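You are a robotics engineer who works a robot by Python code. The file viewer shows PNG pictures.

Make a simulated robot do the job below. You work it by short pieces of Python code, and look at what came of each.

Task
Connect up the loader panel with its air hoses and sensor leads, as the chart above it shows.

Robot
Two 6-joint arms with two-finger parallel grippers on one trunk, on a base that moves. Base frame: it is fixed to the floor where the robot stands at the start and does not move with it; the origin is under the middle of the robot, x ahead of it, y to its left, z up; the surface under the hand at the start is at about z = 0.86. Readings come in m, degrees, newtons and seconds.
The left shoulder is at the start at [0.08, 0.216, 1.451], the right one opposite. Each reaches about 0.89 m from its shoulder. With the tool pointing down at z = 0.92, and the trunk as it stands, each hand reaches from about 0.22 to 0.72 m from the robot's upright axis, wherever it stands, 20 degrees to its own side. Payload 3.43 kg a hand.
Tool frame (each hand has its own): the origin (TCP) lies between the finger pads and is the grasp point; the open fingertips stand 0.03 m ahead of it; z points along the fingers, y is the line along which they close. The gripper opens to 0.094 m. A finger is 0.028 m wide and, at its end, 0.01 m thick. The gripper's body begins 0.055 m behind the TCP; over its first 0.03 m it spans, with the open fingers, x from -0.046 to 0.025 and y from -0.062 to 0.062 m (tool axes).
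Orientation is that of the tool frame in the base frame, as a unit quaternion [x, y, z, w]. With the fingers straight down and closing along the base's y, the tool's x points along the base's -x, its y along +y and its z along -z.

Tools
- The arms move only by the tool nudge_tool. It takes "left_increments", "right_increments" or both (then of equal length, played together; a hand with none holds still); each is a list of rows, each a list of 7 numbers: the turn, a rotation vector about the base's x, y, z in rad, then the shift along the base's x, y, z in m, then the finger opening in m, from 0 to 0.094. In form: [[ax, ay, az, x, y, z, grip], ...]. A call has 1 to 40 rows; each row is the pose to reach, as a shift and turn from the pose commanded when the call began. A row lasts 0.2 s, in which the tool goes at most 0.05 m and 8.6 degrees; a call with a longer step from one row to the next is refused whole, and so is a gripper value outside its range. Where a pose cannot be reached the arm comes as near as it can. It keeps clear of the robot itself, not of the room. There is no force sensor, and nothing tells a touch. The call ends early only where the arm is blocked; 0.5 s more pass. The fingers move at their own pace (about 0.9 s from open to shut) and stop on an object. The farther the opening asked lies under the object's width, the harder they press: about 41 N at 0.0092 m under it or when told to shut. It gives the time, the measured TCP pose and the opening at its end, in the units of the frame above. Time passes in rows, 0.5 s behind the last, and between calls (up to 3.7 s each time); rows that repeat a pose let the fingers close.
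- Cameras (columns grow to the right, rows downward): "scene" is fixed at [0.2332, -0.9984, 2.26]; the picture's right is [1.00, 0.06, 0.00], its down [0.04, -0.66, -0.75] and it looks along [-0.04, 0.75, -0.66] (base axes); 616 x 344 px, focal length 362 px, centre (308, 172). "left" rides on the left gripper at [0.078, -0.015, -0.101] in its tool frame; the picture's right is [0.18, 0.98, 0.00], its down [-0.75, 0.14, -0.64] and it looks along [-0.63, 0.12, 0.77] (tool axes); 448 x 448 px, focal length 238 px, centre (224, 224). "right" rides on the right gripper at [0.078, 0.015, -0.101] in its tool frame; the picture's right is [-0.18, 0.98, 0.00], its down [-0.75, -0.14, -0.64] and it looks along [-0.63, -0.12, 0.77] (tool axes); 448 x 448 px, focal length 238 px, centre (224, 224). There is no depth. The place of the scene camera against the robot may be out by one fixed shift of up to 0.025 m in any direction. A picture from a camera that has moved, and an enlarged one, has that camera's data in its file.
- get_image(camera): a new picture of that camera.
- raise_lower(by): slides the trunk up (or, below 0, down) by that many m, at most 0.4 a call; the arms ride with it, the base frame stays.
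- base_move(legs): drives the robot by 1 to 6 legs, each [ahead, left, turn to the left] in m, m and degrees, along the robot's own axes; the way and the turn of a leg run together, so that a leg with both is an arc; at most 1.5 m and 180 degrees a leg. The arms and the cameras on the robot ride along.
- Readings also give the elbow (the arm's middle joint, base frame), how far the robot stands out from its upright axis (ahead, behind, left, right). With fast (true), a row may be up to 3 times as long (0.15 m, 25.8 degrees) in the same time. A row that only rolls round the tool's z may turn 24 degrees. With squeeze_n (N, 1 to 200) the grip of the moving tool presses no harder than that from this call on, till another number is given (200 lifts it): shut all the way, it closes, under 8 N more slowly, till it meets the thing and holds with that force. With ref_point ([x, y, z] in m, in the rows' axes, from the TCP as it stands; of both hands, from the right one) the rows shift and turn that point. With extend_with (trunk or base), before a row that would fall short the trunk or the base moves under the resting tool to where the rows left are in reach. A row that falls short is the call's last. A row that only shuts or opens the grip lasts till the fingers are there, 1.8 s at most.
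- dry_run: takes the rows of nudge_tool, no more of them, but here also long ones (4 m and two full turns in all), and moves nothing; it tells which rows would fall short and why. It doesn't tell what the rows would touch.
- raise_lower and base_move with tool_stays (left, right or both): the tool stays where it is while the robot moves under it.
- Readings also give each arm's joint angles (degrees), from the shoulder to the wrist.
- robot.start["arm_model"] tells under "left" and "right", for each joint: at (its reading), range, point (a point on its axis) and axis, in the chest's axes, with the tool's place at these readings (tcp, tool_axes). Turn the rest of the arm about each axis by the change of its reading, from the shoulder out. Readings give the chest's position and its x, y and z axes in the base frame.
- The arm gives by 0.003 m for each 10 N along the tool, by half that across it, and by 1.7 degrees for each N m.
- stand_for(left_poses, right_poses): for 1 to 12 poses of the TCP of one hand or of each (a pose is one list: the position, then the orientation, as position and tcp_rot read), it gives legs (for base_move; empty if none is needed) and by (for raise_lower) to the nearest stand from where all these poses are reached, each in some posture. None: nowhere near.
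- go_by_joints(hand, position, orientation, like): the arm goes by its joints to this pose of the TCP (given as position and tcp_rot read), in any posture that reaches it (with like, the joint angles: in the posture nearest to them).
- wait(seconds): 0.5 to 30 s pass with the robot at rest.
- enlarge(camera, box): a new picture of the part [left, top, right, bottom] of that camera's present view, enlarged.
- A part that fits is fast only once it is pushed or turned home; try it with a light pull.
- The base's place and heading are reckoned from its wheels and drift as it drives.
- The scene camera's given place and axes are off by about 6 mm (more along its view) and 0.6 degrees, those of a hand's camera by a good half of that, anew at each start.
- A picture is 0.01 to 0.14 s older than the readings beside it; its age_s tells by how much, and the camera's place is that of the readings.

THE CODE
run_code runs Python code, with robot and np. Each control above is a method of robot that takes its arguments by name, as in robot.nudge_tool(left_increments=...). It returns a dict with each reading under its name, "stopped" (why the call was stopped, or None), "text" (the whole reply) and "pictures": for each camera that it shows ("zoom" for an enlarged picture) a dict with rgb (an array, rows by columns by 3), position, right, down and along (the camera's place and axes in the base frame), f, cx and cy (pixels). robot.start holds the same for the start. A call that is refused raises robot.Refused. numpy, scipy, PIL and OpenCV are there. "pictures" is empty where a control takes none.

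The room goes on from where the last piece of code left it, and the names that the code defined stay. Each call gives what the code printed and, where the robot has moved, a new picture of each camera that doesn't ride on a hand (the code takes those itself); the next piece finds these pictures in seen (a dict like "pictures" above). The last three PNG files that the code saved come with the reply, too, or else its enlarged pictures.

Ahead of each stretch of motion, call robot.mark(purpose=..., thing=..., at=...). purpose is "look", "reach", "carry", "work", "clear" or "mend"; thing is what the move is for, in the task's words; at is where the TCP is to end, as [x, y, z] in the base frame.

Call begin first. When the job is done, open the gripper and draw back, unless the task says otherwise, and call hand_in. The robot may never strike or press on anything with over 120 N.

Request:
begin()

```text
The code runs in /workdir/runs/start0.
t: 0.0
left_position: [0.499, 0.3991, 1.0]
left_tcp_rot: [0.0, 1.0, 0.0, 0.0]
left_width: 0.0939
left_joint angles: [23.6, 18.3, 0.0, 94.1, 0.0, -112.3, -23.6]
left_elbow: [0.2181, 0.2771, 1.1181]
right_position: [0.4604, -0.0059, 1.0007]
right_tcp_rot: [0.0, 1.0, 0.0, 0.001]
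right_width: 0.094
right_joint angles: [-28.8, 14.9, 0.0, 98.9, 0.0, -113.8, 28.8]
right_elbow: [0.1925, -0.1519, 1.1116]
trunk travel left (down, up): [-0.783, 0.057]
robot x, y, heading: [-0.0017, 0.0001, 0.0]
stands out: [0.549, 0.332, 0.46, 0.31]
chest position: [-0.0009, 0.0001, 1.4516]
chest axes: [[1.0, 0.0, -0.0002], [0.0, 1.0, -0.0001], [0.0002, 0.0001, 1.0]]
at 0 s; pictures: scene
```

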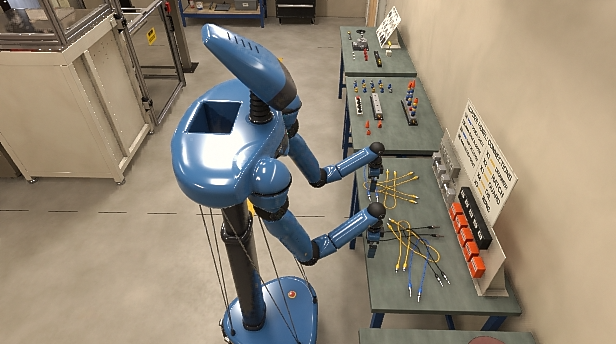

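```python
from PIL import Image
print(robot.start.keys())
print(robot.start['arm_model'])
def save(p,name,scale=1):
    im=Image.fromarray(np.asarray(p['rgb']).astype('uint8'))
    if scale!=1: im=im.resize((int(im.width*scale),int(im.height*scale)),Image.LANCZOS)
    im.save(name)
z=robot.enlarge(camera='scene',box=[420,90,530,310])
print({k:v for k,v in z['pictures']['zoom'].items() if k!='rgb'}, z['pictures']['zoom']['rgb'].shape)
save(z['pictures']['zoom'],'a.png')
l=robot.get_image(camera='left'); r=robot.get_image(camera='right')
save(l['pictures']['left'],'l.png',2); save(r['pictures']['right'],'r.png',2)
```

```text
dict_keys(['stopped', 'text', 't', 'left_position', 'left_tcp_rot', 'left_width', 'left_joint angles', 'left_elbow', 'right_position', 'right_tcp_rot', 'right_width', 'right_joint angles', 'right_elbow', 'trunk travel left (down, up)', 'robot x, y, heading', 'stands out', 'chest position', 'chest axes', 'pictures', 'arm_model'])
{'left': {'at': [23.56, 18.26, 0.0, 94.05, 0.0, -112.31, -23.56], 'range': [[-107.0, 107.0], [-66.0, 124.0], [0.0, 0.0], [2.0, 147.0], [-164.0, 164.0], [-115.0, 115.0], [-172.0, 172.0]], 'point': [[0.0797, 0.2155, 0.1021], [0.0797, 0.2155, 0.0002], [0.1109, 0.2291, -0.103], [0.2161, 0.275, -0.3323], [0.3151, 0.3181, -0.328], [0.4982, 0.398, -0.246], [0.4982, 0.398, -0.316]], 'axis': [[-0.0002, -0.0001, 1.0], [0.3996, -0.9167, 0.0], [0.0, 0.0, 0.0], [0.3996, -0.9167, 0.0], [-0.848, -0.3697, -0.3798], [0.3997, -0.9167, 0.0], [-0.0002, -0.0001, 1.0]], 'slides': [False, False, False, False, False, False, False], 'tcp': [0.4983, 0.398, -0.451], 'tool_axes': [[-1.0, 0.0, -0.0002], [0.0, 1.0, 0.0001], [0.0002, 0.0001, -1.0]]}, 'right': {'at': [-28.8, 14.9, 0.0, 98.92, 0.0, -113.83, 28.81], 'range': [[-107.0, 107.0], [-66.0, 124.0],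 [0.0, 0.0], [2.0, 147.0], [-164.0, 164.0], [-115.0, 115.0], [-172.0, 172.0]], 'point': [[0.0797, -0.2158, 0.1021], [0.0797, -0.2157, 0.0002], [0.1042, -0.2023, -0.1049], [0.1928, -0.1536, -0.3405], [0.2873, -0.1016, -0.3333], [0.4604, -0.0064, -0.246], [0.4604, -0.0064, -0.316]], 'axis': [[0.0002, 0.0001, -1.0], [0.4818, -0.8763, 0.0], [0.0, 0.0, 0.0], [0.4818, -0.8763, 0.0], [0.8015, 0.4407, 0.4042], [0.4818, -0.8763, 0.0001], [0.0002, 0.0, -1.0]], 'slides': [False, False, False, False, False, False, False], 'tcp': [0.4605, -0.0064, -0.451], 'tool_axes': [[-1.0, 0.0001, -0.0002], [0.0001, 1.0, 0.0], [0.0002, 0.0, -1.0]]}}
{'position': array([ 0.2332, -0.9984,  2.26  ]), 'right': array([0.9983, 0.0578, 0.    ]), 'down': array([ 0.0382, -0.6598, -0.7505]), 'along': array([-0.0434,  0.7492, -0.6609]), 'f': 565.5, 'cx': 134.4, 'cy': 128.2, 'age_s': 0.062} (344, 616, 3)
at 0 s; pictures: a.png, l.png, r.png
```

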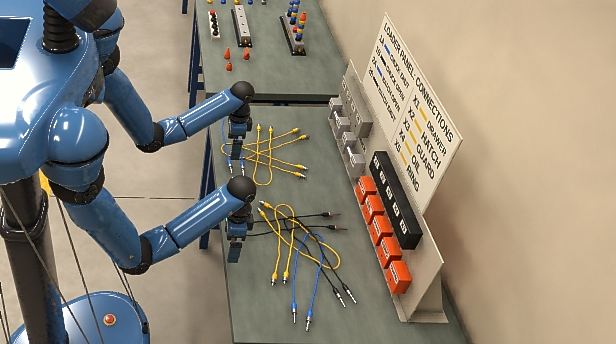

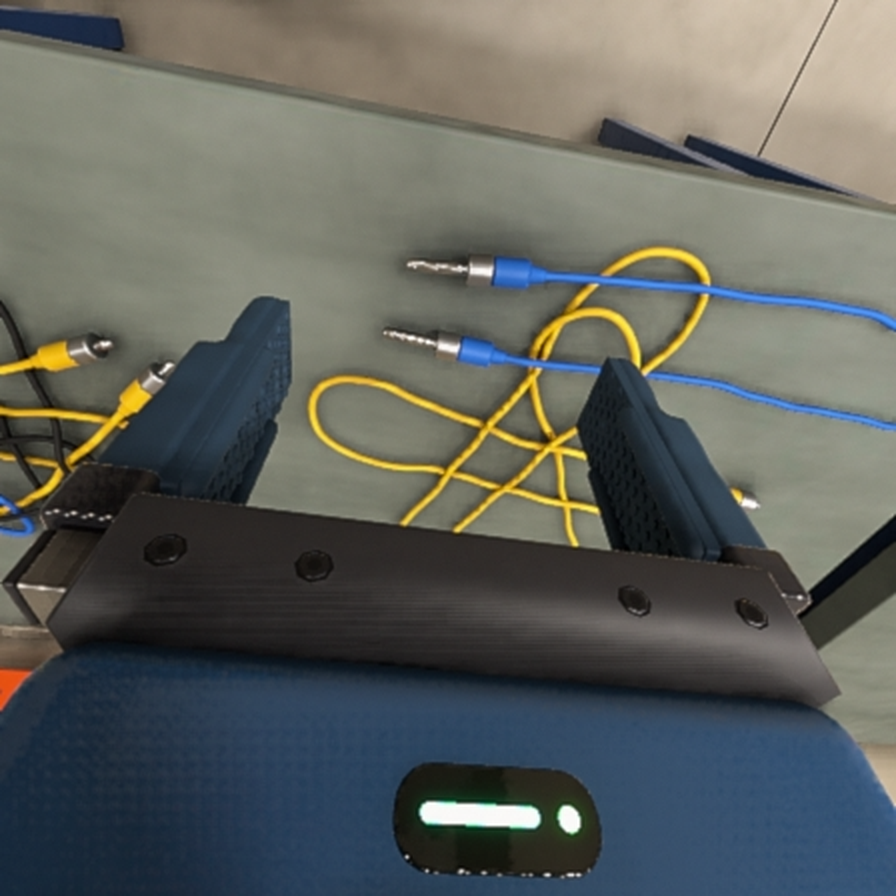

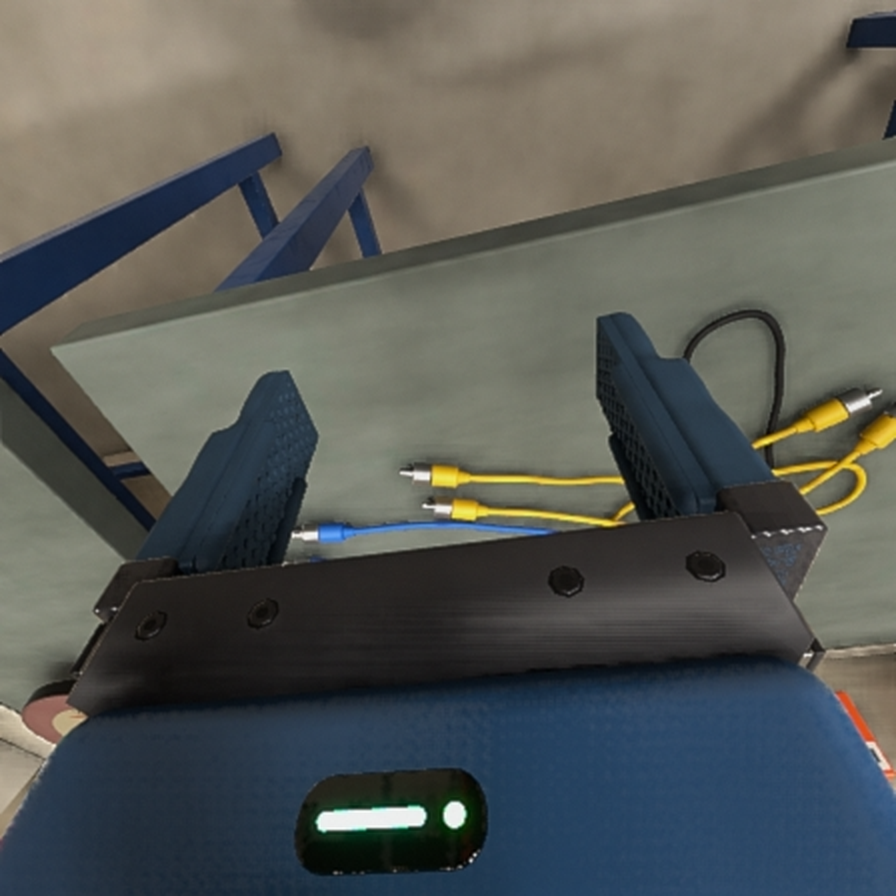

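```python
def zoom(cam,box):
    return robot.enlarge(camera=cam,box=list(box))['pictures']['zoom']
def mosaic(cam,box,name=None,scale=6):
    # returns upscaled composite
    x0,y0,x1,y1=box
    if cam=='scene': tw,th=616/scale,344/scale
    else: tw,th=448/scale,448/scale
    W=int((x1-x0)*scale);H=int((y1-y0)*scale)
    out=np.zeros((H,W,3),np.uint8)
    import cv2
    base=robot.get_image(camera=cam)['pictures'][cam]
    ys=np.arange(y0,y1,th*0.9); xs=np.arange(x0,x1,tw*0.9)
    for y in ys:
        for x in xs:
            Wm,Hm=(616,344) if cam=='scene' else (448,448)
            xx=min(x,Wm-tw); yy=min(y,Hm-th)
            p=zoom(cam,[float(xx),float(yy),float(xx+tw),float(yy+th)])
            s=p['f']/base['f']
            # zoom px u -> base px: (u-cx)/s+cx0
            k=scale/s
            M=np.array([[k,0,((base['cx']-x0)*scale-p['cx']*k)+0.5*k-0.5],[0,k,((base['cy']-y0)*scale-p['cy']*k)+0.5*k-0.5]])
            im=cv2.warpAffine(np.asarray(p['rgb']).astype('uint8'),M,(W,H),flags=cv2.INTER_LINEAR)
            m=cv2.warpAffine(np.ones(p['rgb'].shape[:2],np.uint8)*255,M,(W,H),flags=cv2.INTER_LINEAR)
            out[m==255]=im[m==255]
    P=dict(base); P['rgb']=out; P['f']=base['f']*scale; P['cx']=(base['cx']-x0)*scale; P['cy']=(base['cy']-y0)*scale
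    if name: Image.fromarray(out).save(name)
    return P
S1=mosaic('scene',[420,90,540,310],'a.png')
S2=mosaic('scene',[350,140,470,310],'b.png')
print({k:v for k,v in S1.items() if k!='rgb'})
```

```text
{'position': array([ 0.2332, -0.9984,  2.26  ]), 'right': array([0.9983, 0.0578, 0.    ]), 'down': array([ 0.0382, -0.6598, -0.7505]), 'along': array([-0.0434,  0.7492, -0.6609]), 'f': 2170.2, 'cx': -672.0, 'cy': 492.0, 'age_s': 0.062}
at 0 s; pictures: a.png, b.png
```

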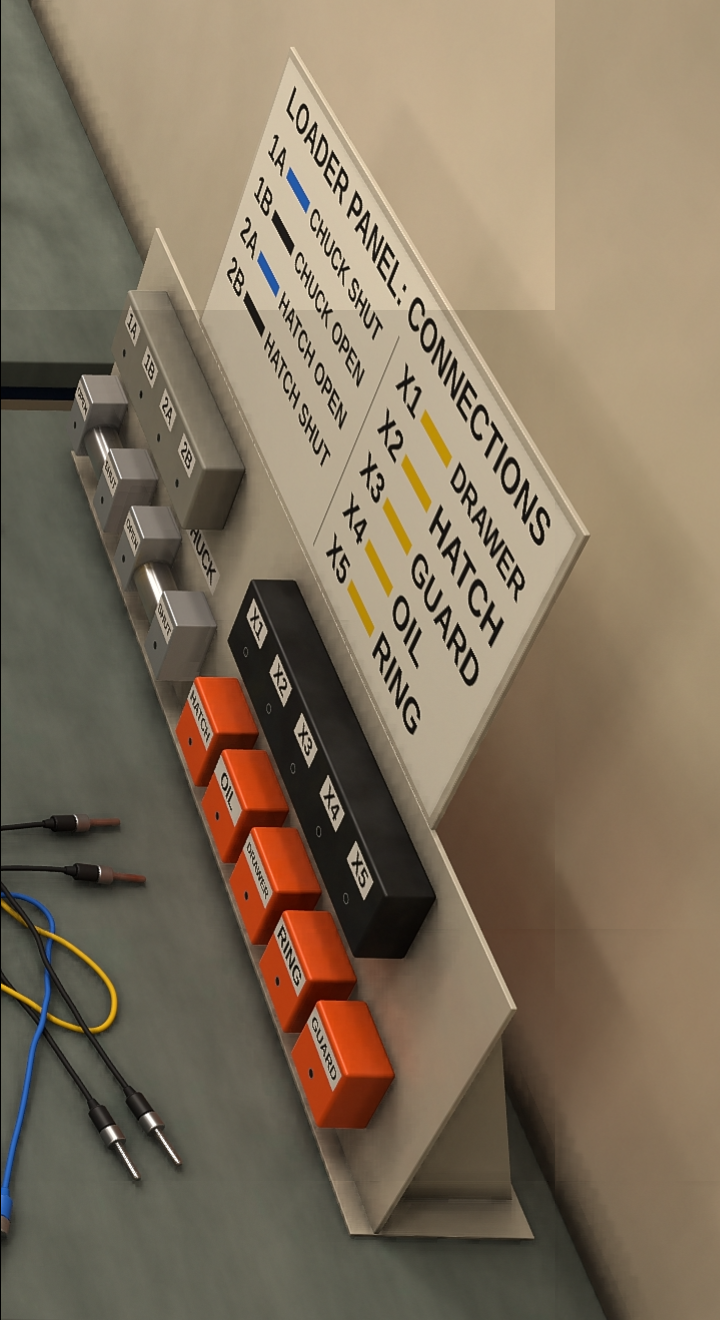

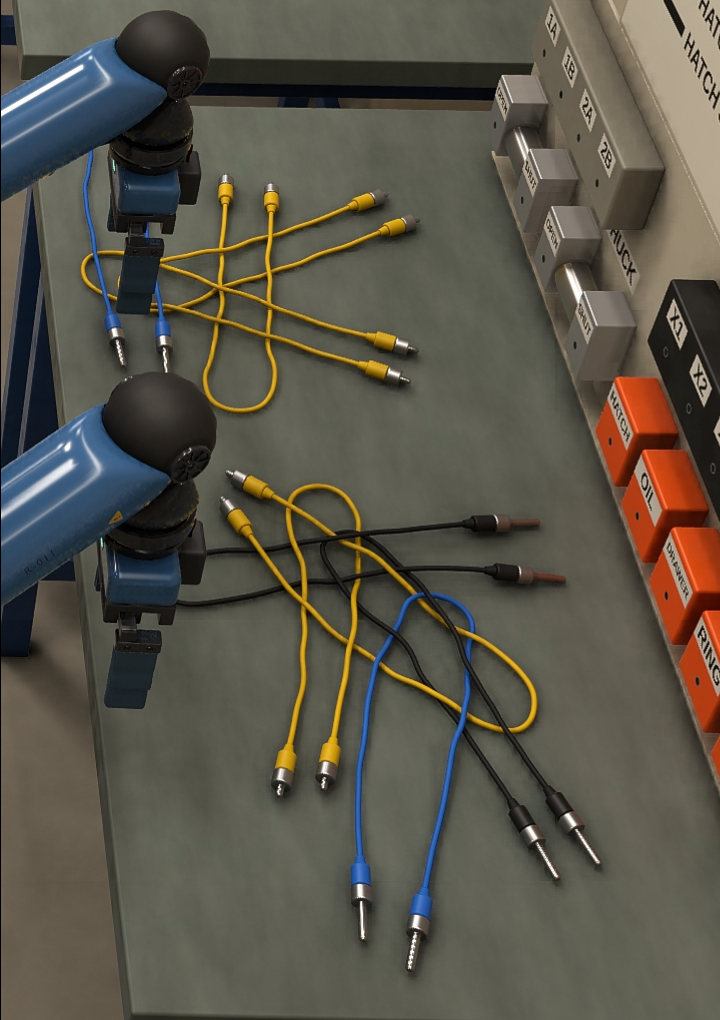

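```python
from scipy.spatial.transform import Rotation as Rot
np.set_printoptions(precision=4,suppress=True,linewidth=150)
def ray(P,u,v):
    d=np.array(P['along'])+np.array(P['right'])*(u-P['cx'])/P['f']+np.array(P['down'])*(v-P['cy'])/P['f']
    return np.array(P['position']),d/np.linalg.norm(d)
def onz(P,u,v,z):
    o,d=ray(P,u,v); return o+d*(z-o[2])/d[2]
def proj(P,X):
    X=np.asarray(X,float)-np.array(P['position'])
    z=X@np.array(P['along'])
    return np.stack([P['cx']+P['f']*(X@np.array(P['right']))/z,P['cy']+P['f']*(X@np.array(P['down']))/z],-1)
for n,(u,v) in dict(tblNL=(131,1015),tblFL=(33,165),panelfoot=(493,152),blue1tip=(363,938),blue1back=(360,860),blue2tip=(411,969),blue2back=(423,895),y1tip=(281,795),y1back=(289,748),bl_tip=(124,366),bl_b=(112,315),bl2tip=(167,372)).items():
    print(n,onz(S2,u,v,0.867))
for n,(u,v) in dict(f0=(352,1235),f1=(533,1239),f2=(71,452),f3=(378,1233)).items():
    print(n,onz(S1,u,v,0.862))
L0=mosaic('left',[140,100,448,290],'a.png',scale=4)
R0=mosaic('right',[130,140,448,300],'b.png',scale=4)
```

```text
tblNL [ 0.4502 -0.2482  0.867 ]
tblFL [0.4197 0.6371 0.867 ]
panelfoot [0.876  0.6834 0.867 ]
blue1tip [ 0.6162 -0.1816  0.867 ]
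blue1back [ 0.6235 -0.12    0.867 ]
blue2tip [ 0.6457 -0.2033  0.867 ]
blue2back [ 0.6638 -0.1456  0.867 ]
y1tip [ 0.5735 -0.069   0.867 ]
y1back [ 0.5846 -0.0276  0.867 ]
bl_tip [0.4894 0.3661 0.867 ]
bl_b [0.4831 0.4304 0.867 ]
bl2tip [0.527  0.3609 0.867 ]
f0 [ 0.9045 -0.1598  0.862 ]
f1 [ 1.0302 -0.1556  0.862 ]
f2 [0.8763 0.6893 0.862 ]
f3 [ 0.9232 -0.1572  0.862 ]
at 0 s; pictures: a.png, b.png
```

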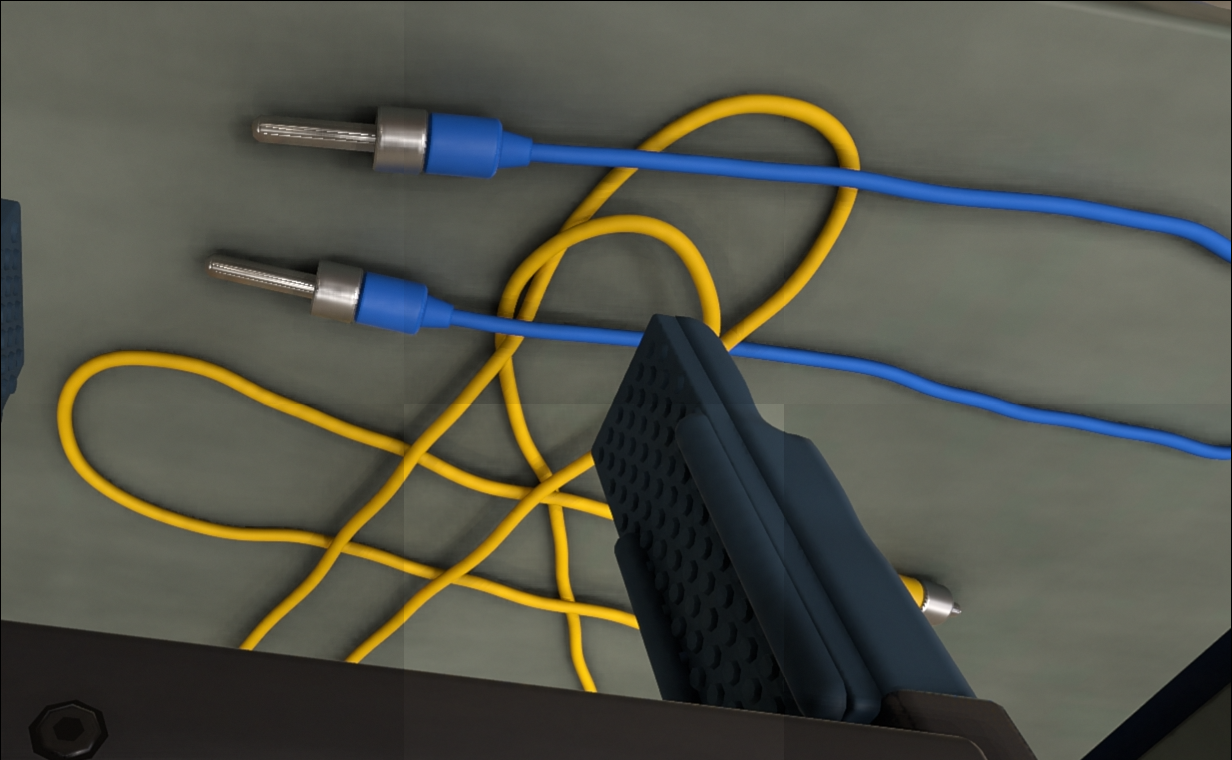

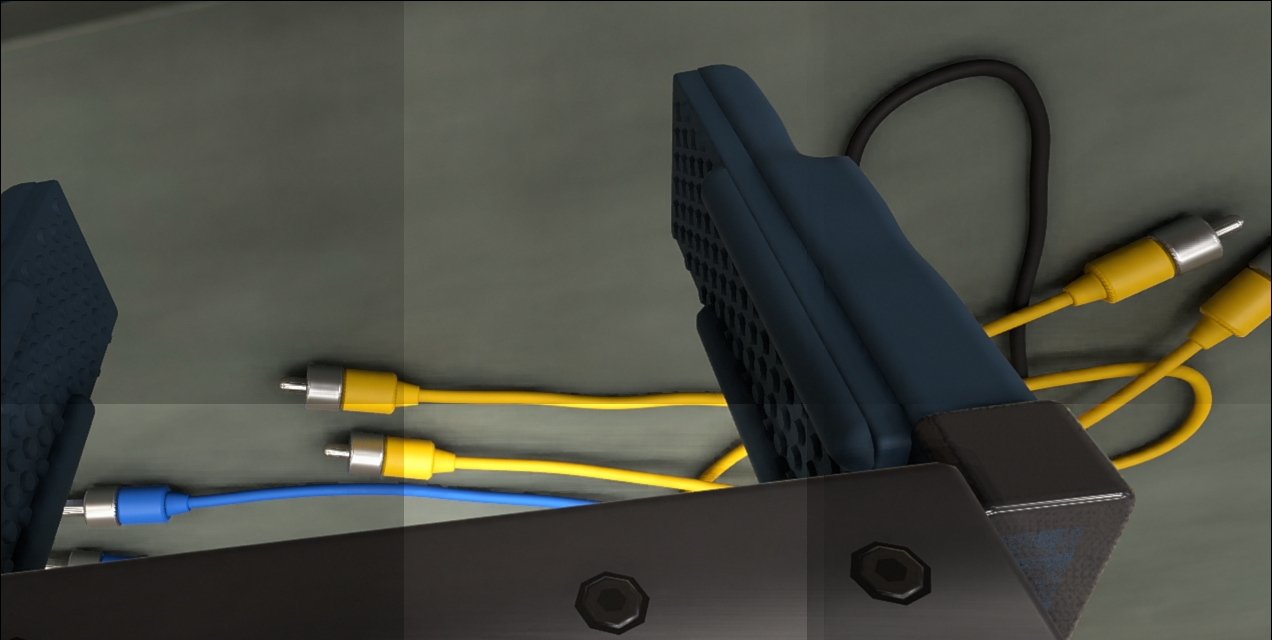

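```python
def tri(rays):
    A=np.zeros((3,3));b=np.zeros(3)
    for o,d in rays:
        M=np.eye(3)-np.outer(d,d);A+=M;b+=M@o
    X=np.linalg.solve(A,b)
    return X,[float(np.linalg.norm((np.eye(3)-np.outer(d,d))@(X-o))) for o,d in rays]
prs=[(L0,(253,129),(124,366)),(L0,(500,149),(112,315)),(L0,(425,307),(162,321)),(R0,(281,385),(281,795)),(R0,(396,392),(288,749)),(R0,(326,452),(325,790)),(R0,(434,459),(333,739)),(R0,(1243,221),(226,472)),(R0,(1098,282),(265,492)),(R0,(166,503),(360,862)),(L0,(961,610),(226,174))]
for P,a,b in prs:
    print(onz(P,*a,0.867),onz(S2,*b,0.867),onz(P,*a,0.867)-onz(S2,*b,0.867),tri([ray(P,*a),ray(S2,*b)]))
Lb=robot.get_image(camera='left')['pictures']['left']; Rb=robot.get_image(camera='right')['pictures']['right']
print({k:v for k,v in Lb.items() if k!='rgb'});print({k:v for k,v in Rb.items() if k!='rgb'})
L1=mosaic('left',[0,150,100,280],'a.png',scale=6)
print(onz(L0,376,108,.867),onz(L0,374,168,.867),onz(L0,376,138,.867),onz(L0,428,143,.867),onz(L0,532,153,.867))
```

```text
[0.5029 0.3785 0.867 ] [0.4894 0.3661 0.867 ] [0.0135 0.0124 0.    ] (array([0.4981, 0.3773, 0.8591]), [0.007289016692101914, 0.007289016692101807])
[0.4966 0.4384 0.867 ] [0.4831 0.4304 0.867 ] [0.0135 0.008  0.    ] (array([0.4906, 0.4375, 0.8636]), [0.0069348828937922675, 0.006934882893792063])
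[0.5419 0.4309 0.867 ] [0.528  0.4252 0.867 ] [0.0139 0.0057 0.    ] (array([0.5335, 0.4277, 0.8698]), [0.006568425044265561, 0.006568425044265727])
[ 0.5897 -0.0622  0.867 ] [ 0.5735 -0.069   0.867 ] [0.0162 0.0068 0.    ] (array([ 0.5794, -0.0641,  0.8688]), [0.007487290797813867, 0.007487290797813818])
[ 0.6   -0.025  0.867] [ 0.5838 -0.0286  0.867 ] [0.0162 0.0036 0.    ] (array([ 0.5873, -0.027 ,  0.8729]), [0.00626550493597675, 0.006265504935976905])
[ 0.6242 -0.0545  0.867 ] [ 0.6065 -0.0628  0.867 ] [0.0176 0.0083 0.    ] (array([ 0.6124, -0.0571,  0.869 ]), [0.008010797465472919, 0.00801079746547309])
[ 0.6349 -0.0173  0.867 ] [ 0.6188 -0.0177  0.867 ] [ 0.0161  0.0004 -0.    ] (array([ 0.6201, -0.0188,  0.8753]), [0.004830626339050983, 0.004830626339050801])
[0.5785 0.2286 0.867 ] [0.5667 0.2458 0.867 ] [ 0.0118 -0.0172  0.    ] (array([0.5597, 0.2131, 0.8934]), [0.006805686692077256, 0.006805686692077308])
[0.5944 0.1937 0.867 ] [0.597  0.2254 0.867 ] [-0.0026 -0.0317 -0.    ] (array([0.5901, 0.1976, 0.8809]), [0.011784455827715487, 0.01178445582771546])
[ 0.6401 -0.1194  0.867 ] [ 0.6232 -0.1216  0.867 ] [0.0169 0.0022 0.    ] (array([ 0.6277, -0.1187,  0.8708]), [0.006515696659254766, 0.006515696659254697])
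[0.6235 0.6461 0.867 ] [0.608  0.6345 0.867 ] [0.0155 0.0116 0.    ] (array([0.604 , 0.6184, 0.8861]), [0.004115357793645503, 0.004115357793645866])
{'position': array([0.4209, 0.384 , 1.0997]), 'right': array([-0.1833,  0.983 , -0.0018]), 'down': array([0.7533, 0.1417, 0.6421]), 'along': array([ 0.6316,  0.1164, -0.7665]), 'f': 238.2, 'cx': 224.0, 'cy': 224.0, 'age_s': 0.026}
{'position': array([0.3826, 0.0088, 1.1008]), 'right': array([0.1847, 0.9828, 0.0008]), 'down': array([ 0.7541, -0.1422,  0.6411]), 'along': array([ 0.6302, -0.1178, -0.7674]), 'f': 238.2, 'cx': 224.0, 'cy': 224.0, 'age_s': 0.038}
[0.4927 0.4066 0.867 ] [0.5069 0.4092 0.867 ] [0.4996 0.4081 0.867 ] [0.4985 0.4208 0.867 ] [0.4961 0.4464 0.867 ]
at 0 s; pictures: a.png
```

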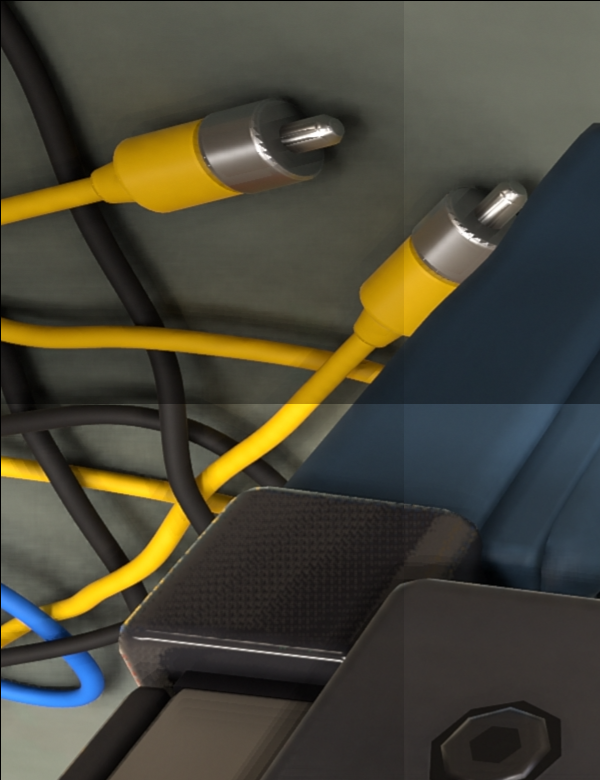

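```python
print(tri([ray(L1,341,129),ray(R0,1243,221)]),onz(S2,222,497,.867))
print(tri([ray(L1,117,176),ray(R0,1098,282)]),onz(S2,246,533,.867))
print(tri([ray(L1,372,315),ray(R0,1210,322)]),onz(S2,265,492,.867))
Pa=mosaic('scene',[428,145,470,210],None,scale=6)
Pb=mosaic('scene',[445,183,512,298],None,scale=6)
save(Pa,'a.png',3);save(Pb,'b.png',2)
```

```text
(array([0.5759, 0.2278, 0.8669]), [0.002064240840879744, 0.0020642408408797627]) [0.5604 0.2178 0.867 ]
(array([0.5887, 0.1894, 0.8719]), [0.0009199280351872238, 0.0009199280351871136]) [0.576  0.1799 0.867 ]
(array([0.6117, 0.2277, 0.8723]), [0.0005354339493086761, 0.0005354339493087976]) [0.597  0.2254 0.867 ]
at 0 s; pictures: a.png, b.png
```

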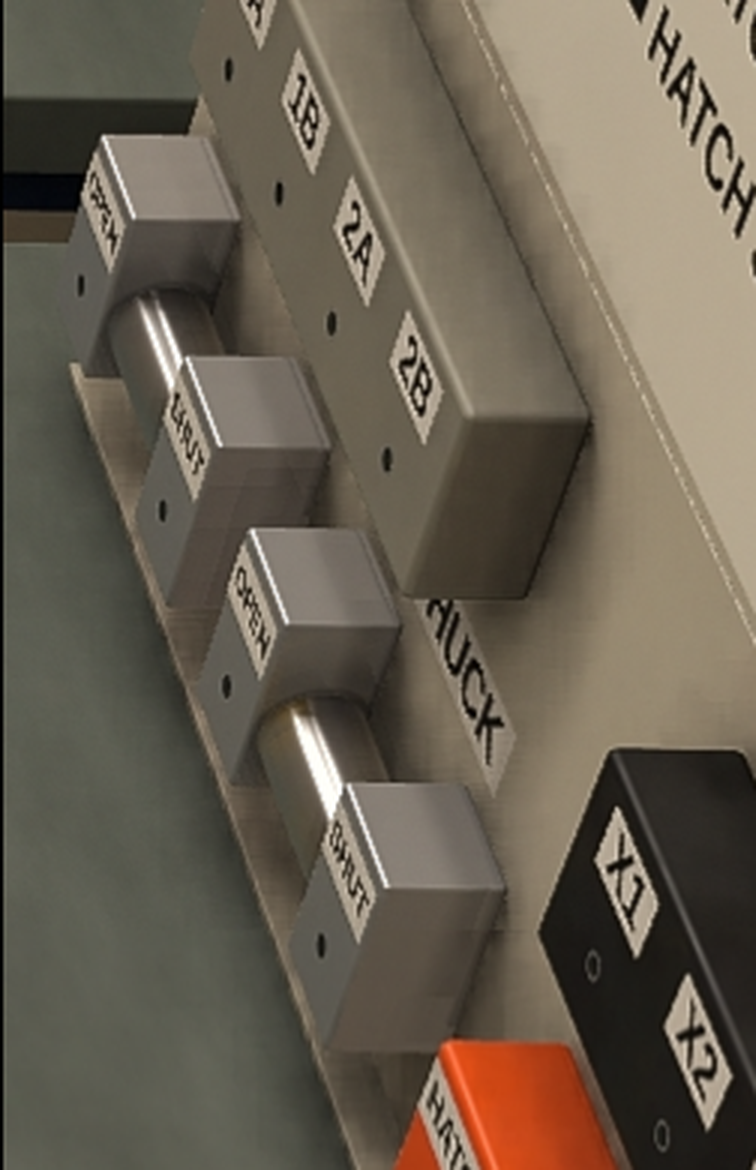

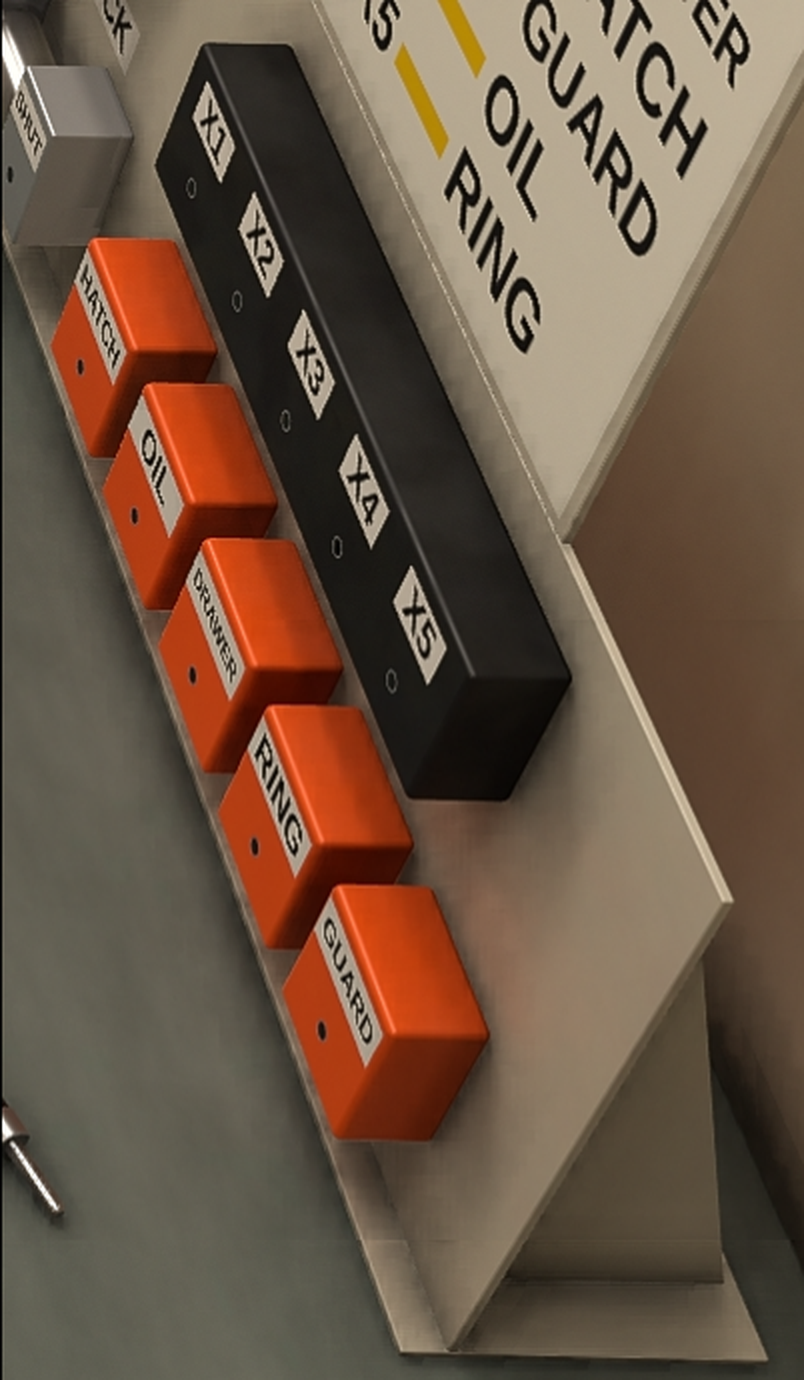

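```python
def onplane(P,u,v,p0,n):
    o,d=ray(P,u,v); return o+d*((np.array(p0)-o)@n)/(d@n)
f0=onz(Pb,400/2,1353/2,0.863); f2=onz(Pa,70/3,366/3,0.863); pc=onz(Pb,447/2,1349/2,0.863)
U=(f2-f0);U/=np.linalg.norm(U);N=np.array([U[1],-U[0],0]);print(f0,f2,pc,U,np.degrees(np.arctan2(N[1],N[0])))
# block depth: back corner on the plate, front corner at same height
for P,s,b,f in [(Pb,2,(489,1036),(380,1035)),(Pb,2,(572,679),(470,677)),(Pa,3,(590,418),(467,417)),(Pa,3,(506,888),(384,888))]:
    B=onplane(P,b[0]/s,b[1]/s,pc,N);F=onz(P,f[0]/s,f[1]/s,B[2]);print(B,F,(B-F)@N,(B-F)@U)
print('plate top',onplane(Pb,725/2,905/2,pc,N),'chart',onplane(S1,586,538,pc,N),onplane(S1,291,48,pc,N))
hp={'1A':(Pa,3,229,70),'1B':(Pa,3,279,194),'2A':(Pa,3,332,324),'2B':(Pa,3,387,459),'HO':(Pa,3,81,286),'HS':(Pa,3,163,511),'CO':(Pa,3,227,686),'CS':(Pa,3,321,946),
'X1':(Pb,2,191,188),'X2':(Pb,2,237,301),'X3':(Pb,2,286,420),'X4':(Pb,2,337,547),'X5':(Pb,2,391,681),'HATCH':(Pb,2,80,367),'OIL':(Pb,2,134,516),'DRAWER':(Pb,2,192,675),'RING':(Pb,2,254,847),'GUARD':(Pb,2,322,1030)}
for k,(P,s,u,v) in hp.items():
    print(k,onplane(P,u/s,v/s,pc-N*0.036,N))
Pc=mosaic('scene',[378,212,448,272],None,scale=6);save(Pc,'a.png',3)
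Pd=mosaic('scene',[355,155,425,215],None,scale=6);save(Pd,'b.png',3)
```

```text
[ 0.9027 -0.1601  0.863 ] [0.8762 0.6881 0.863 ] [ 0.9196 -0.1576  0.863 ] [-0.0312  0.9995  0.    ] 1.7895134583927086
[ 0.9178 -0.1004  0.9687] [ 0.8804 -0.1021  0.9687] 0.03743982384671716 0.0005963415366213185
[ 0.9164 -0.0526  1.104 ] [ 0.8828 -0.0537  1.104 ] 0.03361666396899771 6.380924742170271e-05
[0.9027 0.3845 1.1029] [0.8694 0.383  1.1029] 0.03334467785262069 0.00047027905879025233
[0.9042 0.3374 0.9696] [0.87   0.3354 0.9696] 0.03417614489208611 0.0009093327252609523
plate top [ 0.9197 -0.1606  1.1303] chart [ 0.9153 -0.0203  1.3988] [0.8977 0.5448 1.3995]
1A [0.8602 0.5914 1.0608]
1B [0.8621 0.5322 1.0606]
2A [0.8639 0.4726 1.0607]
2B [0.8658 0.4136 1.0608]
HO [0.8583 0.6517 0.9267]
HS [0.8617 0.5427 0.9268]
CO [0.8642 0.4635 0.9271]
CS [0.8676 0.3548 0.9268]
X1 [0.872  0.2156 1.0607]
X2 [0.8738 0.1562 1.0608]
X3 [0.8757 0.0968 1.0612]
X4 [0.8775 0.0375 1.0609]
X5 [ 0.8794 -0.0217  1.0607]
HATCH [0.8711 0.2439 0.9269]
OIL [0.8735 0.1648 0.9268]
DRAWER [0.876  0.0857 0.927 ]
RING [0.8785 0.0065 0.9266]
GUARD [ 0.881  -0.0728  0.9277]
at 0 s; pictures: a.png, b.png
```

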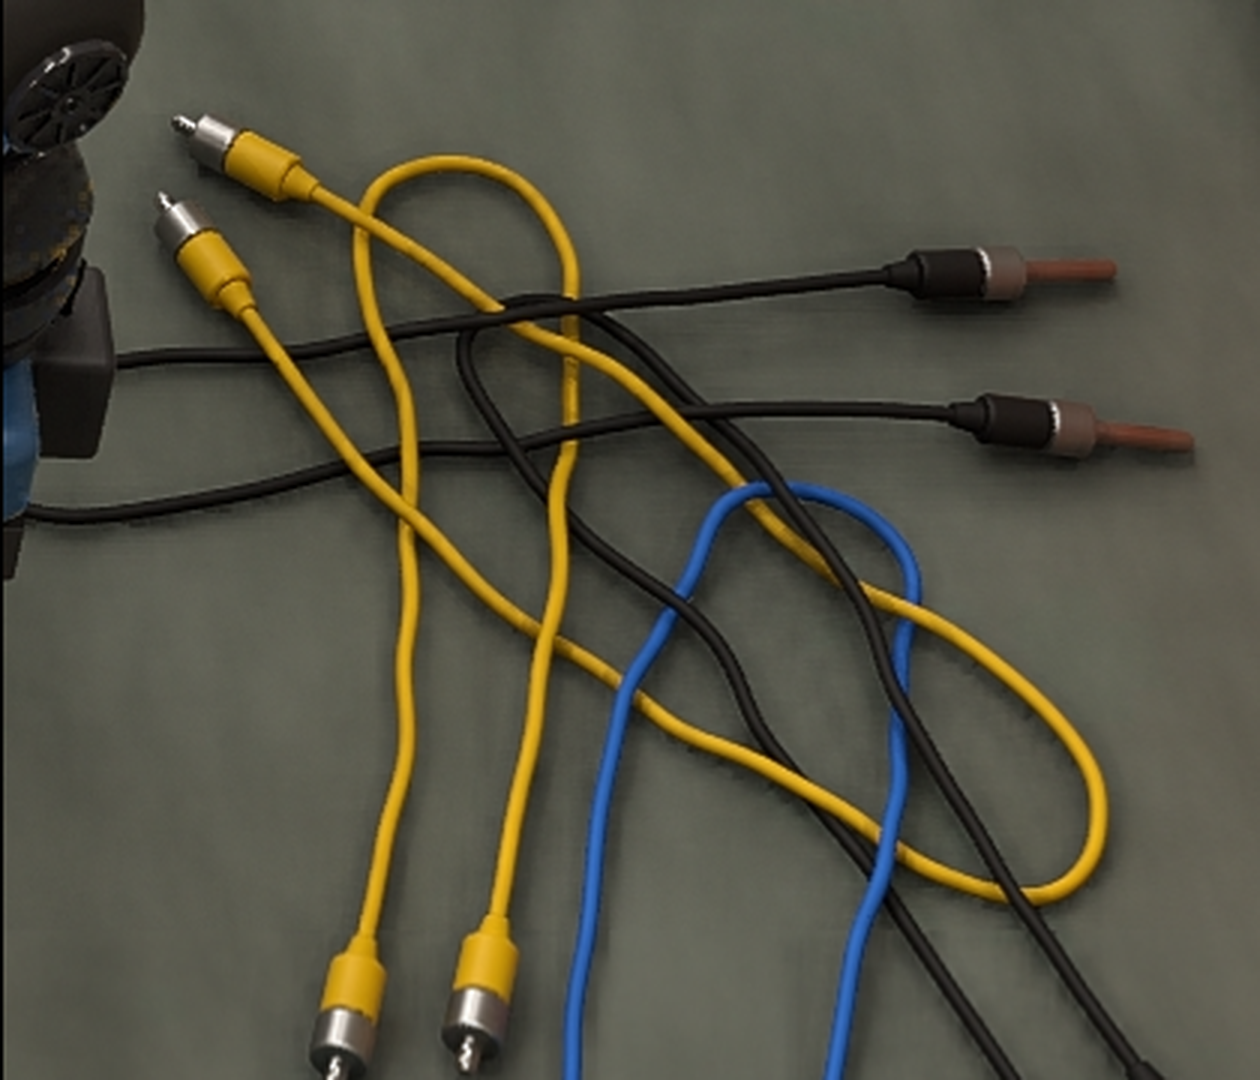

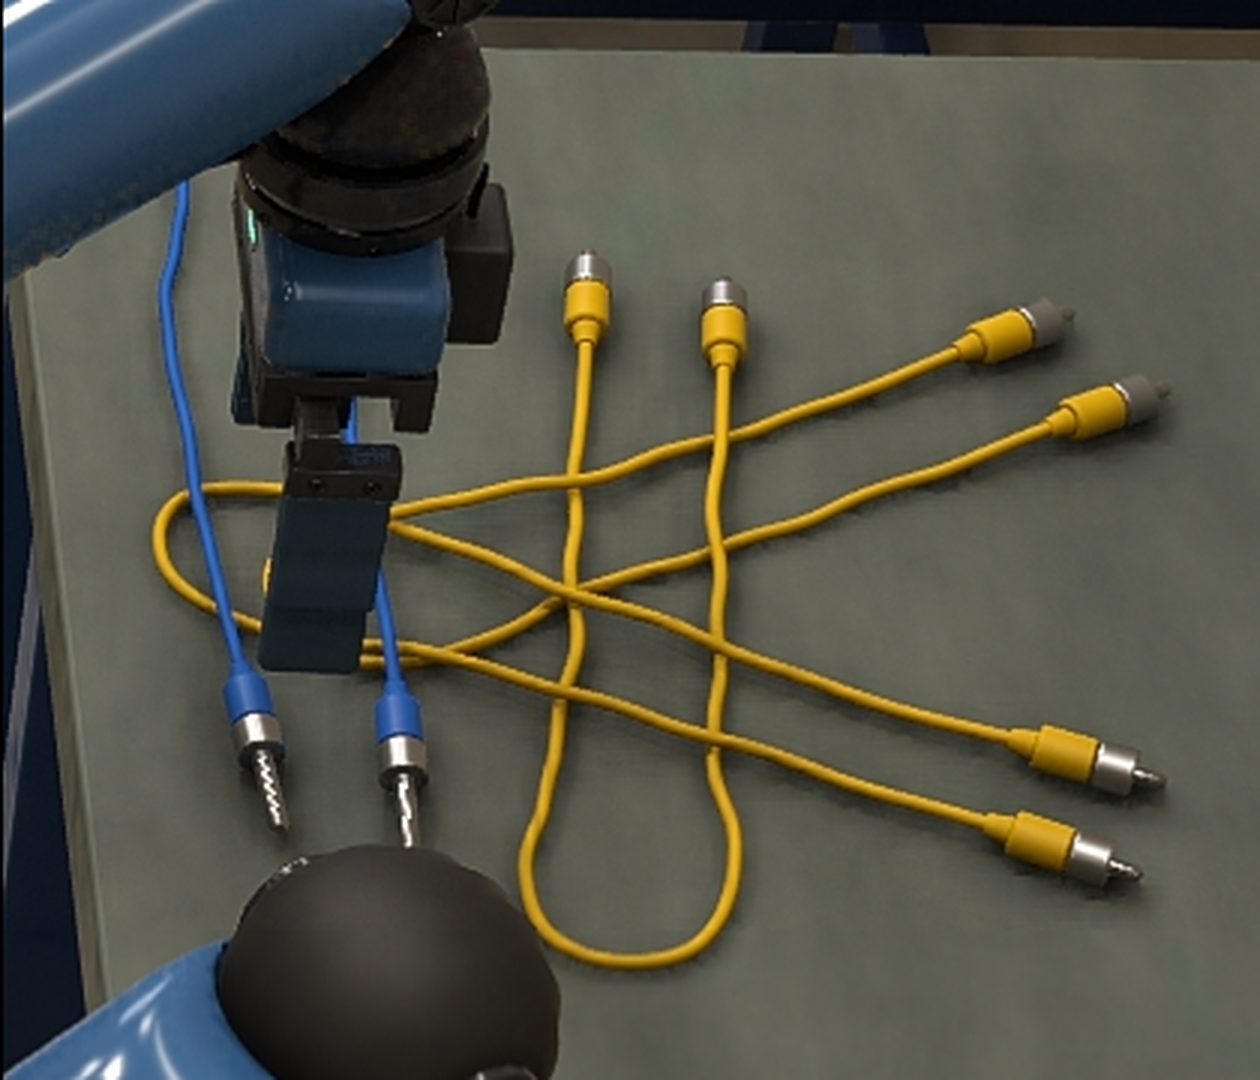

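```python
AM=robot.start['arm_model']
from scipy.optimize import least_squares
def fk(h,q,chest):
    m=AM[h];R=np.eye(3);t=np.zeros(3);pts=[]
    for i in range(7):
        p=np.array(m['point'][i]);a=np.array(m['axis'][i])
        pts.append(R@p+t+chest)
        if i==2: continue
        a=a/np.linalg.norm(a)
        Ri=Rot.from_rotvec(a*np.radians(q[i]-m['at'][i])).as_matrix()
        t=R@(p-Ri@p)+t;R=R@Ri
    return R@np.array(m['tcp'])+t+chest,R@np.array(m['tool_axes']).T,np.array(pts)
IDX=[0,1,3,4,5,6]
def ik(h,p,R,chest,q0,lim=True):
    rg=np.array(AM[h]['range'])[IDX]
    def f(x):
        q=np.zeros(7);q[IDX]=x;pp,RR,_=fk(h,q,chest)
        return np.r_[pp-p,0.2*Rot.from_matrix(RR@R.T).as_rotvec()]
    x0=np.clip(np.array(q0,float)[IDX],rg[:,0]+1e-3,rg[:,1]-1e-3)
    s=least_squares(f,x0,bounds=(rg[:,0],rg[:,1]) if lim else (-np.inf,np.inf),x_scale=50,max_nfev=60)
    q=np.zeros(7);q[IDX]=s.x
    return q,np.linalg.norm(s.fun)
def Rtool(yaw,pitch=45):
    y,p=np.radians(yaw),np.radians(pitch)
    a=np.array([np.cos(y),np.sin(y),0]);up=np.array([0,0,1.])
    z=a*np.cos(p)-up*np.sin(p);x=-a*np.sin(p)-up*np.cos(p)
    return np.stack([x,np.cross(z,x),z],1)
Gt=np.array([0.009,0,0.025])
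off=np.array([0.015,0.007,0.003])
plugs={'B1a':((363,938),(360,862)),'B1b':((411,969),(423,895)),'H2a':((557,877),(519,810)),'H2b':((599,864),(553,795)),'H1a':((540,522),(472,524)),'H1b':((565,579),(495,571)),
'Y1a':((281,795),(288,749)),'Y1b':((325,790),(333,739)),'Y2a':((226,472),(265,492)),'Y2b':((222,497),(246,533)),'B2a':((124,366),(112,315)),'B2b':((167,375),(162,321)),
'Y3a':((226,174),(225,198)),'Y3b':((271,183),(271,208)),'Y4a':((387,194),(357,205)),'Y4b':((420,219),(386,231)),'Y5a':((418,351),(375,337)),'Y5b':((410,381),(367,366))}
PL={}
for k,(t,b) in plugs.items():
    T=onz(S2,*t,.867)+off;B=onz(S2,*b,.867)+off;d=T-B
    PL[k]=(B,np.degrees(np.arctan2(d[1],d[0])));print(k,B,round(PL[k][1]),round(np.linalg.norm(d),4))
PORT={k:onplane(P,u/s,v/s,pc-N*0.034,N)+off for k,(P,s,u,v) in hp.items()}
def test(chest,items):
    for h,k,G,yaw in items:
        R=Rtool(yaw);p=G-R@Gt
        sg=1 if h=='left' else -1
        best=None
        q,e=ik(h,p,R,chest,[0,40,0,60,0,-60,0])
        _,_,pts=fk(h,q,chest)
        print(h,k,np.round(q),round(e,3),'elbow',pts[3].round(2))
items=[('left',k,*PL[k]) for k in ['B1a','B1b','H2a','H2b','H1a','H1b','B2a','B2b','Y4a','Y4b','Y5a','Y1a','Y3a']]+[('right',k,*PL[k]) for k in ['Y1a','Y1b','Y2a','Y2b','Y3a','Y3b','Y4a','Y4b','Y5a','Y5b']]
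items+=[('left',k,PORT[k]-N*0.02,1.8) for k in ['1A','2B','HO','CS','X2','OIL']]+[('right',k,PORT[k]-N*0.02,1.8) for k in ['X1','X5','HATCH','GUARD']]
test(np.array([0.17,0.2,1.35]),items)
```

```text
B1a [ 0.6382 -0.1146  0.87  ] -97 0.0604
B1b [ 0.6788 -0.1386  0.87  ] -107 0.0605
H2a [ 0.7613 -0.0647  0.87  ] -74 0.0562
H2b [ 0.789  -0.0504  0.87  ] -70 0.0596
H1a [0.7788 0.2074 0.87  ] 5 0.0569
H1b [0.788  0.1587 0.87  ] -5 0.055
Y1a [ 0.5988 -0.0216  0.87  ] -104 0.0417
Y1b [ 0.6338 -0.0107  0.87  ] -105 0.0468
Y2a [0.612  0.2324 0.87  ] 146 0.0366
Y2b [0.591  0.1869 0.87  ] 112 0.041
B2a [0.4981 0.4374 0.87  ] -84 0.0646
B2b [0.543  0.4322 0.87  ] -91 0.068
Y3a [0.6183 0.6056 0.87  ] 82 0.0361
Y3b [0.6609 0.5935 0.87  ] 83 0.0372
Y4a [0.7443 0.6027 0.87  ] 30 0.0362
Y4b [0.7662 0.5667 0.87  ] 28 0.0401
Y5a [0.7332 0.4227 0.87  ] -24 0.039
Y5b [0.7204 0.3856 0.87  ] -25 0.0387
left B1a [-43.  34.   0.  56.  39. -66. -62.] 0.0 elbow [0.42 0.26 1.07]
left B1b [-41.  57.   0.  13.  49. -58. -89.] 0.011 elbow [0.5  0.2  1.19]
left H2a [-35.  39.   0.  48.  33. -54. -50.] 0.0 elbow [0.46 0.27 1.09]
left H2b [-33.  42.   0.  43.  33. -51. -50.] 0.0 elbow [0.47 0.27 1.1 ]
left H1a [-31.  13.   0.  90. -27. -66.  39.] 0.0 elbow [0.35 0.36 1.01]
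left H1b [-32.  16.   0.  86. -22. -62.  31.] 0.0 elbow [0.36 0.34 1.01]
left B2a [  36.  -13.    0.  117.   45. -115. -102.] 0.028 elbow [0.21 0.39 0.99]
left B2b [  30.   -5.    0.  110.   46. -115. -102.] 0.029 elbow [0.25 0.42 0.99]
left Y4a [ 17.   4.   0. 102. -10. -61.  14.] 0.0 elbow [0.31 0.43 0.99]
left Y4b [ 11.   5.   0. 100. -14. -62.  19.] 0.0 elbow [0.32 0.43 0.99]
left Y5a [ 12.  -1.   0. 107.  26. -69. -36.] 0.0 elbow [0.28 0.42 0.99]
left Y1a [-36.  21.   0.  79.  41. -81. -68.] 0.0 elbow [0.38 0.32 1.02]
left Y3a [  6.  -0.   0. 106. -44. -92.  69.] 0.0 elbow [0.28 0.42 0.99]
right Y1a [ -20.    6.    0.   97.  -45. -115.  106.] 0.035 elbow [0.32 0.01 0.99]
right Y1b [ -20.   13.    0.   88.  -44. -115.  108.] 0.031 elbow [0.36 0.02 1.  ]
right Y2a [ -18.   26.    0.   68.   41. -115. -115.] 0.022 elbow [0.43 0.04 1.04]
right Y2b [  -8.    8.    0.   96.   47. -110.  -90.] 0.0 elbow [ 0.34 -0.    1.  ]
right Y3a [-53.  42.   0.  43.  28. -47. -41.] 0.0 elbow [0.41 0.2  1.1 ]
right Y3b [-49.  49.   0.  30.  34. -44. -51.] 0.0 elbow [0.44 0.21 1.14]
right Y4a [-56.  58.   0.  12. -34. -30.  48.] 0.033 elbow [0.43 0.25 1.19]
right Y4b [-53.  58.   0.  12. -33. -30.  46.] 0.02 elbow [0.45 0.24 1.19]
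right Y5a [-56.  52.   0.  23. -47. -72.  93.] 0.0 elbow [0.42 0.24 1.16]
right Y5b [-55.  39.   0.  48. -45. -81.  85.] 0.0 elbow [0.4  0.19 1.09]
left 1A [ 22.  31.   0.  98.  14. -86. -16.] 0.0 elbow [0.45 0.5  1.06]
left 2B [  0.  27.   0. 105.  -1. -87.   1.] 0.0 elbow [0.45 0.42 1.04]
left HO [ 28.  27.   0.  79.  20. -66. -28.] 0.0 elbow [0.42 0.51 1.04]
left CS [ -7.  19.   0.  92.  -7. -66.   9.] 0.0 elbow [0.4  0.4  1.02]
left X2 [-29.  37.   0.  87. -21. -84.  25.] 0.0 elbow [0.47 0.3  1.08]
left OIL [-28.  29.   0.  75. -23. -65.  32.] 0.0 elbow [0.43 0.32 1.05]
right X1 [-27.  35.   0.  90. -18. -84.  20.] 0.0 elbow [0.46 0.09 1.08]
right X5 [  0.  29.   0. 102.   1. -86.  -2.] 0.0 elbow [ 0.46 -0.02  1.05]
right HATCH [-30.  30.   0.  73. -22. -64.  31.] 0.0 elbow [0.44 0.09 1.06]
right GUARD [  6.  21.   0.  89.   6. -65.  -9.] 0.0 elbow [ 0.41 -0.03  1.02]
at 0 s; pictures: none, as the robot has not moved
```

```python
Pe=mosaic('scene',[200,170,420,344],'a.png',scale=4)
import itertools
def margin(h,G,yaw,chest,pitch=45):
    R=Rtool(yaw,pitch);p=G-R@Gt
    q,e=ik(h,p,R,chest,[0,40,0,60,0,-60,0])
    if e>1e-3: return -round(e*1000)
    return int(min(q[3]-15,115-abs(q[5]),abs(q[5])-10,147-q[3]))
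its=[('left',k,*PL[k]) for k in ['B1a','B1b','H2a','H2b','B2a','B2b','Y4a','Y1a']]+[('right',k,*PL[k]) for k in ['Y2a','Y2b','Y3a','Y3b','Y5a']]+[('left',k,PORT[k]-N*0.008,1.8) for k in ['HO','X2','OIL']]+[('right',k,PORT[k]-N*0.008,1.8) for k in ['HATCH','GUARD']]
print([i[1] for i in its])
for c in [(0.17,0.2,1.45),(0.2,0.17,1.45),(0.2,0.17,1.40),(0.17,0.15,1.4),(0.22,0.15,1.45),(0.22,0.15,1.5),(0.2,0.2,1.5),(0.17,0.2,1.3)]:
    print(c,[margin(h,G,y,np.array(c)) for h,k,G,y in its])
```

```text
['B1a', 'B1b', 'H2a', 'H2b', 'B2a', 'B2b', 'Y4a', 'Y1a', 'Y2a', 'Y2b', 'Y3a', 'Y3b', 'Y5a', 'HO', 'X2', 'OIL', 'HATCH', 'GUARD']
(0.17, 0.2, 1.45) [-4, -52, -19, -25, 4, 4, 33, 42, 12, 17, -27, -40, -37, 37, 46, 36, 34, 36]
(0.2, 0.17, 1.45) [30, -23, 19, 12, -2, 0, 33, 44, 11, 20, -33, -44, -42, 40, 42, 41, 38, 38]
(0.2, 0.17, 1.4) [45, -1, 37, 34, -26, -24, 42, 37, 3, 14, -7, -19, -22, 49, 35, 49, 47, 47]
(0.17, 0.15, 1.4) [41, -9, 31, 26, -24, -22, 41, 35, 7, 16, -33, -46, -43, 45, 38, 46, 35, 45]
(0.22, 0.15, 1.45) [41, -5, 33, 29, -13, -9, 33, 42, 12, 22, -38, -48, -47, 42, 40, 42, 40, 40]
(0.22, 0.15, 1.5) [22, -30, 4, -5, 3, 5, 23, 48, 18, 29, -67, -76, -70, 33, 48, 34, 23, 30]
(0.2, 0.2, 1.5) [-17, -62, -30, -36, 9, 10, 24, 33, 18, 24, -43, -54, -50, 31, 50, 31, 29, 29]
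(0.17, 0.2, 1.3) [41, 13, 43, 40, -48, -50, 38, 27, -49, -3, 39, 31, 28, 43, 26, 43, 45, 43]
at 0 s; pictures: a.png
```

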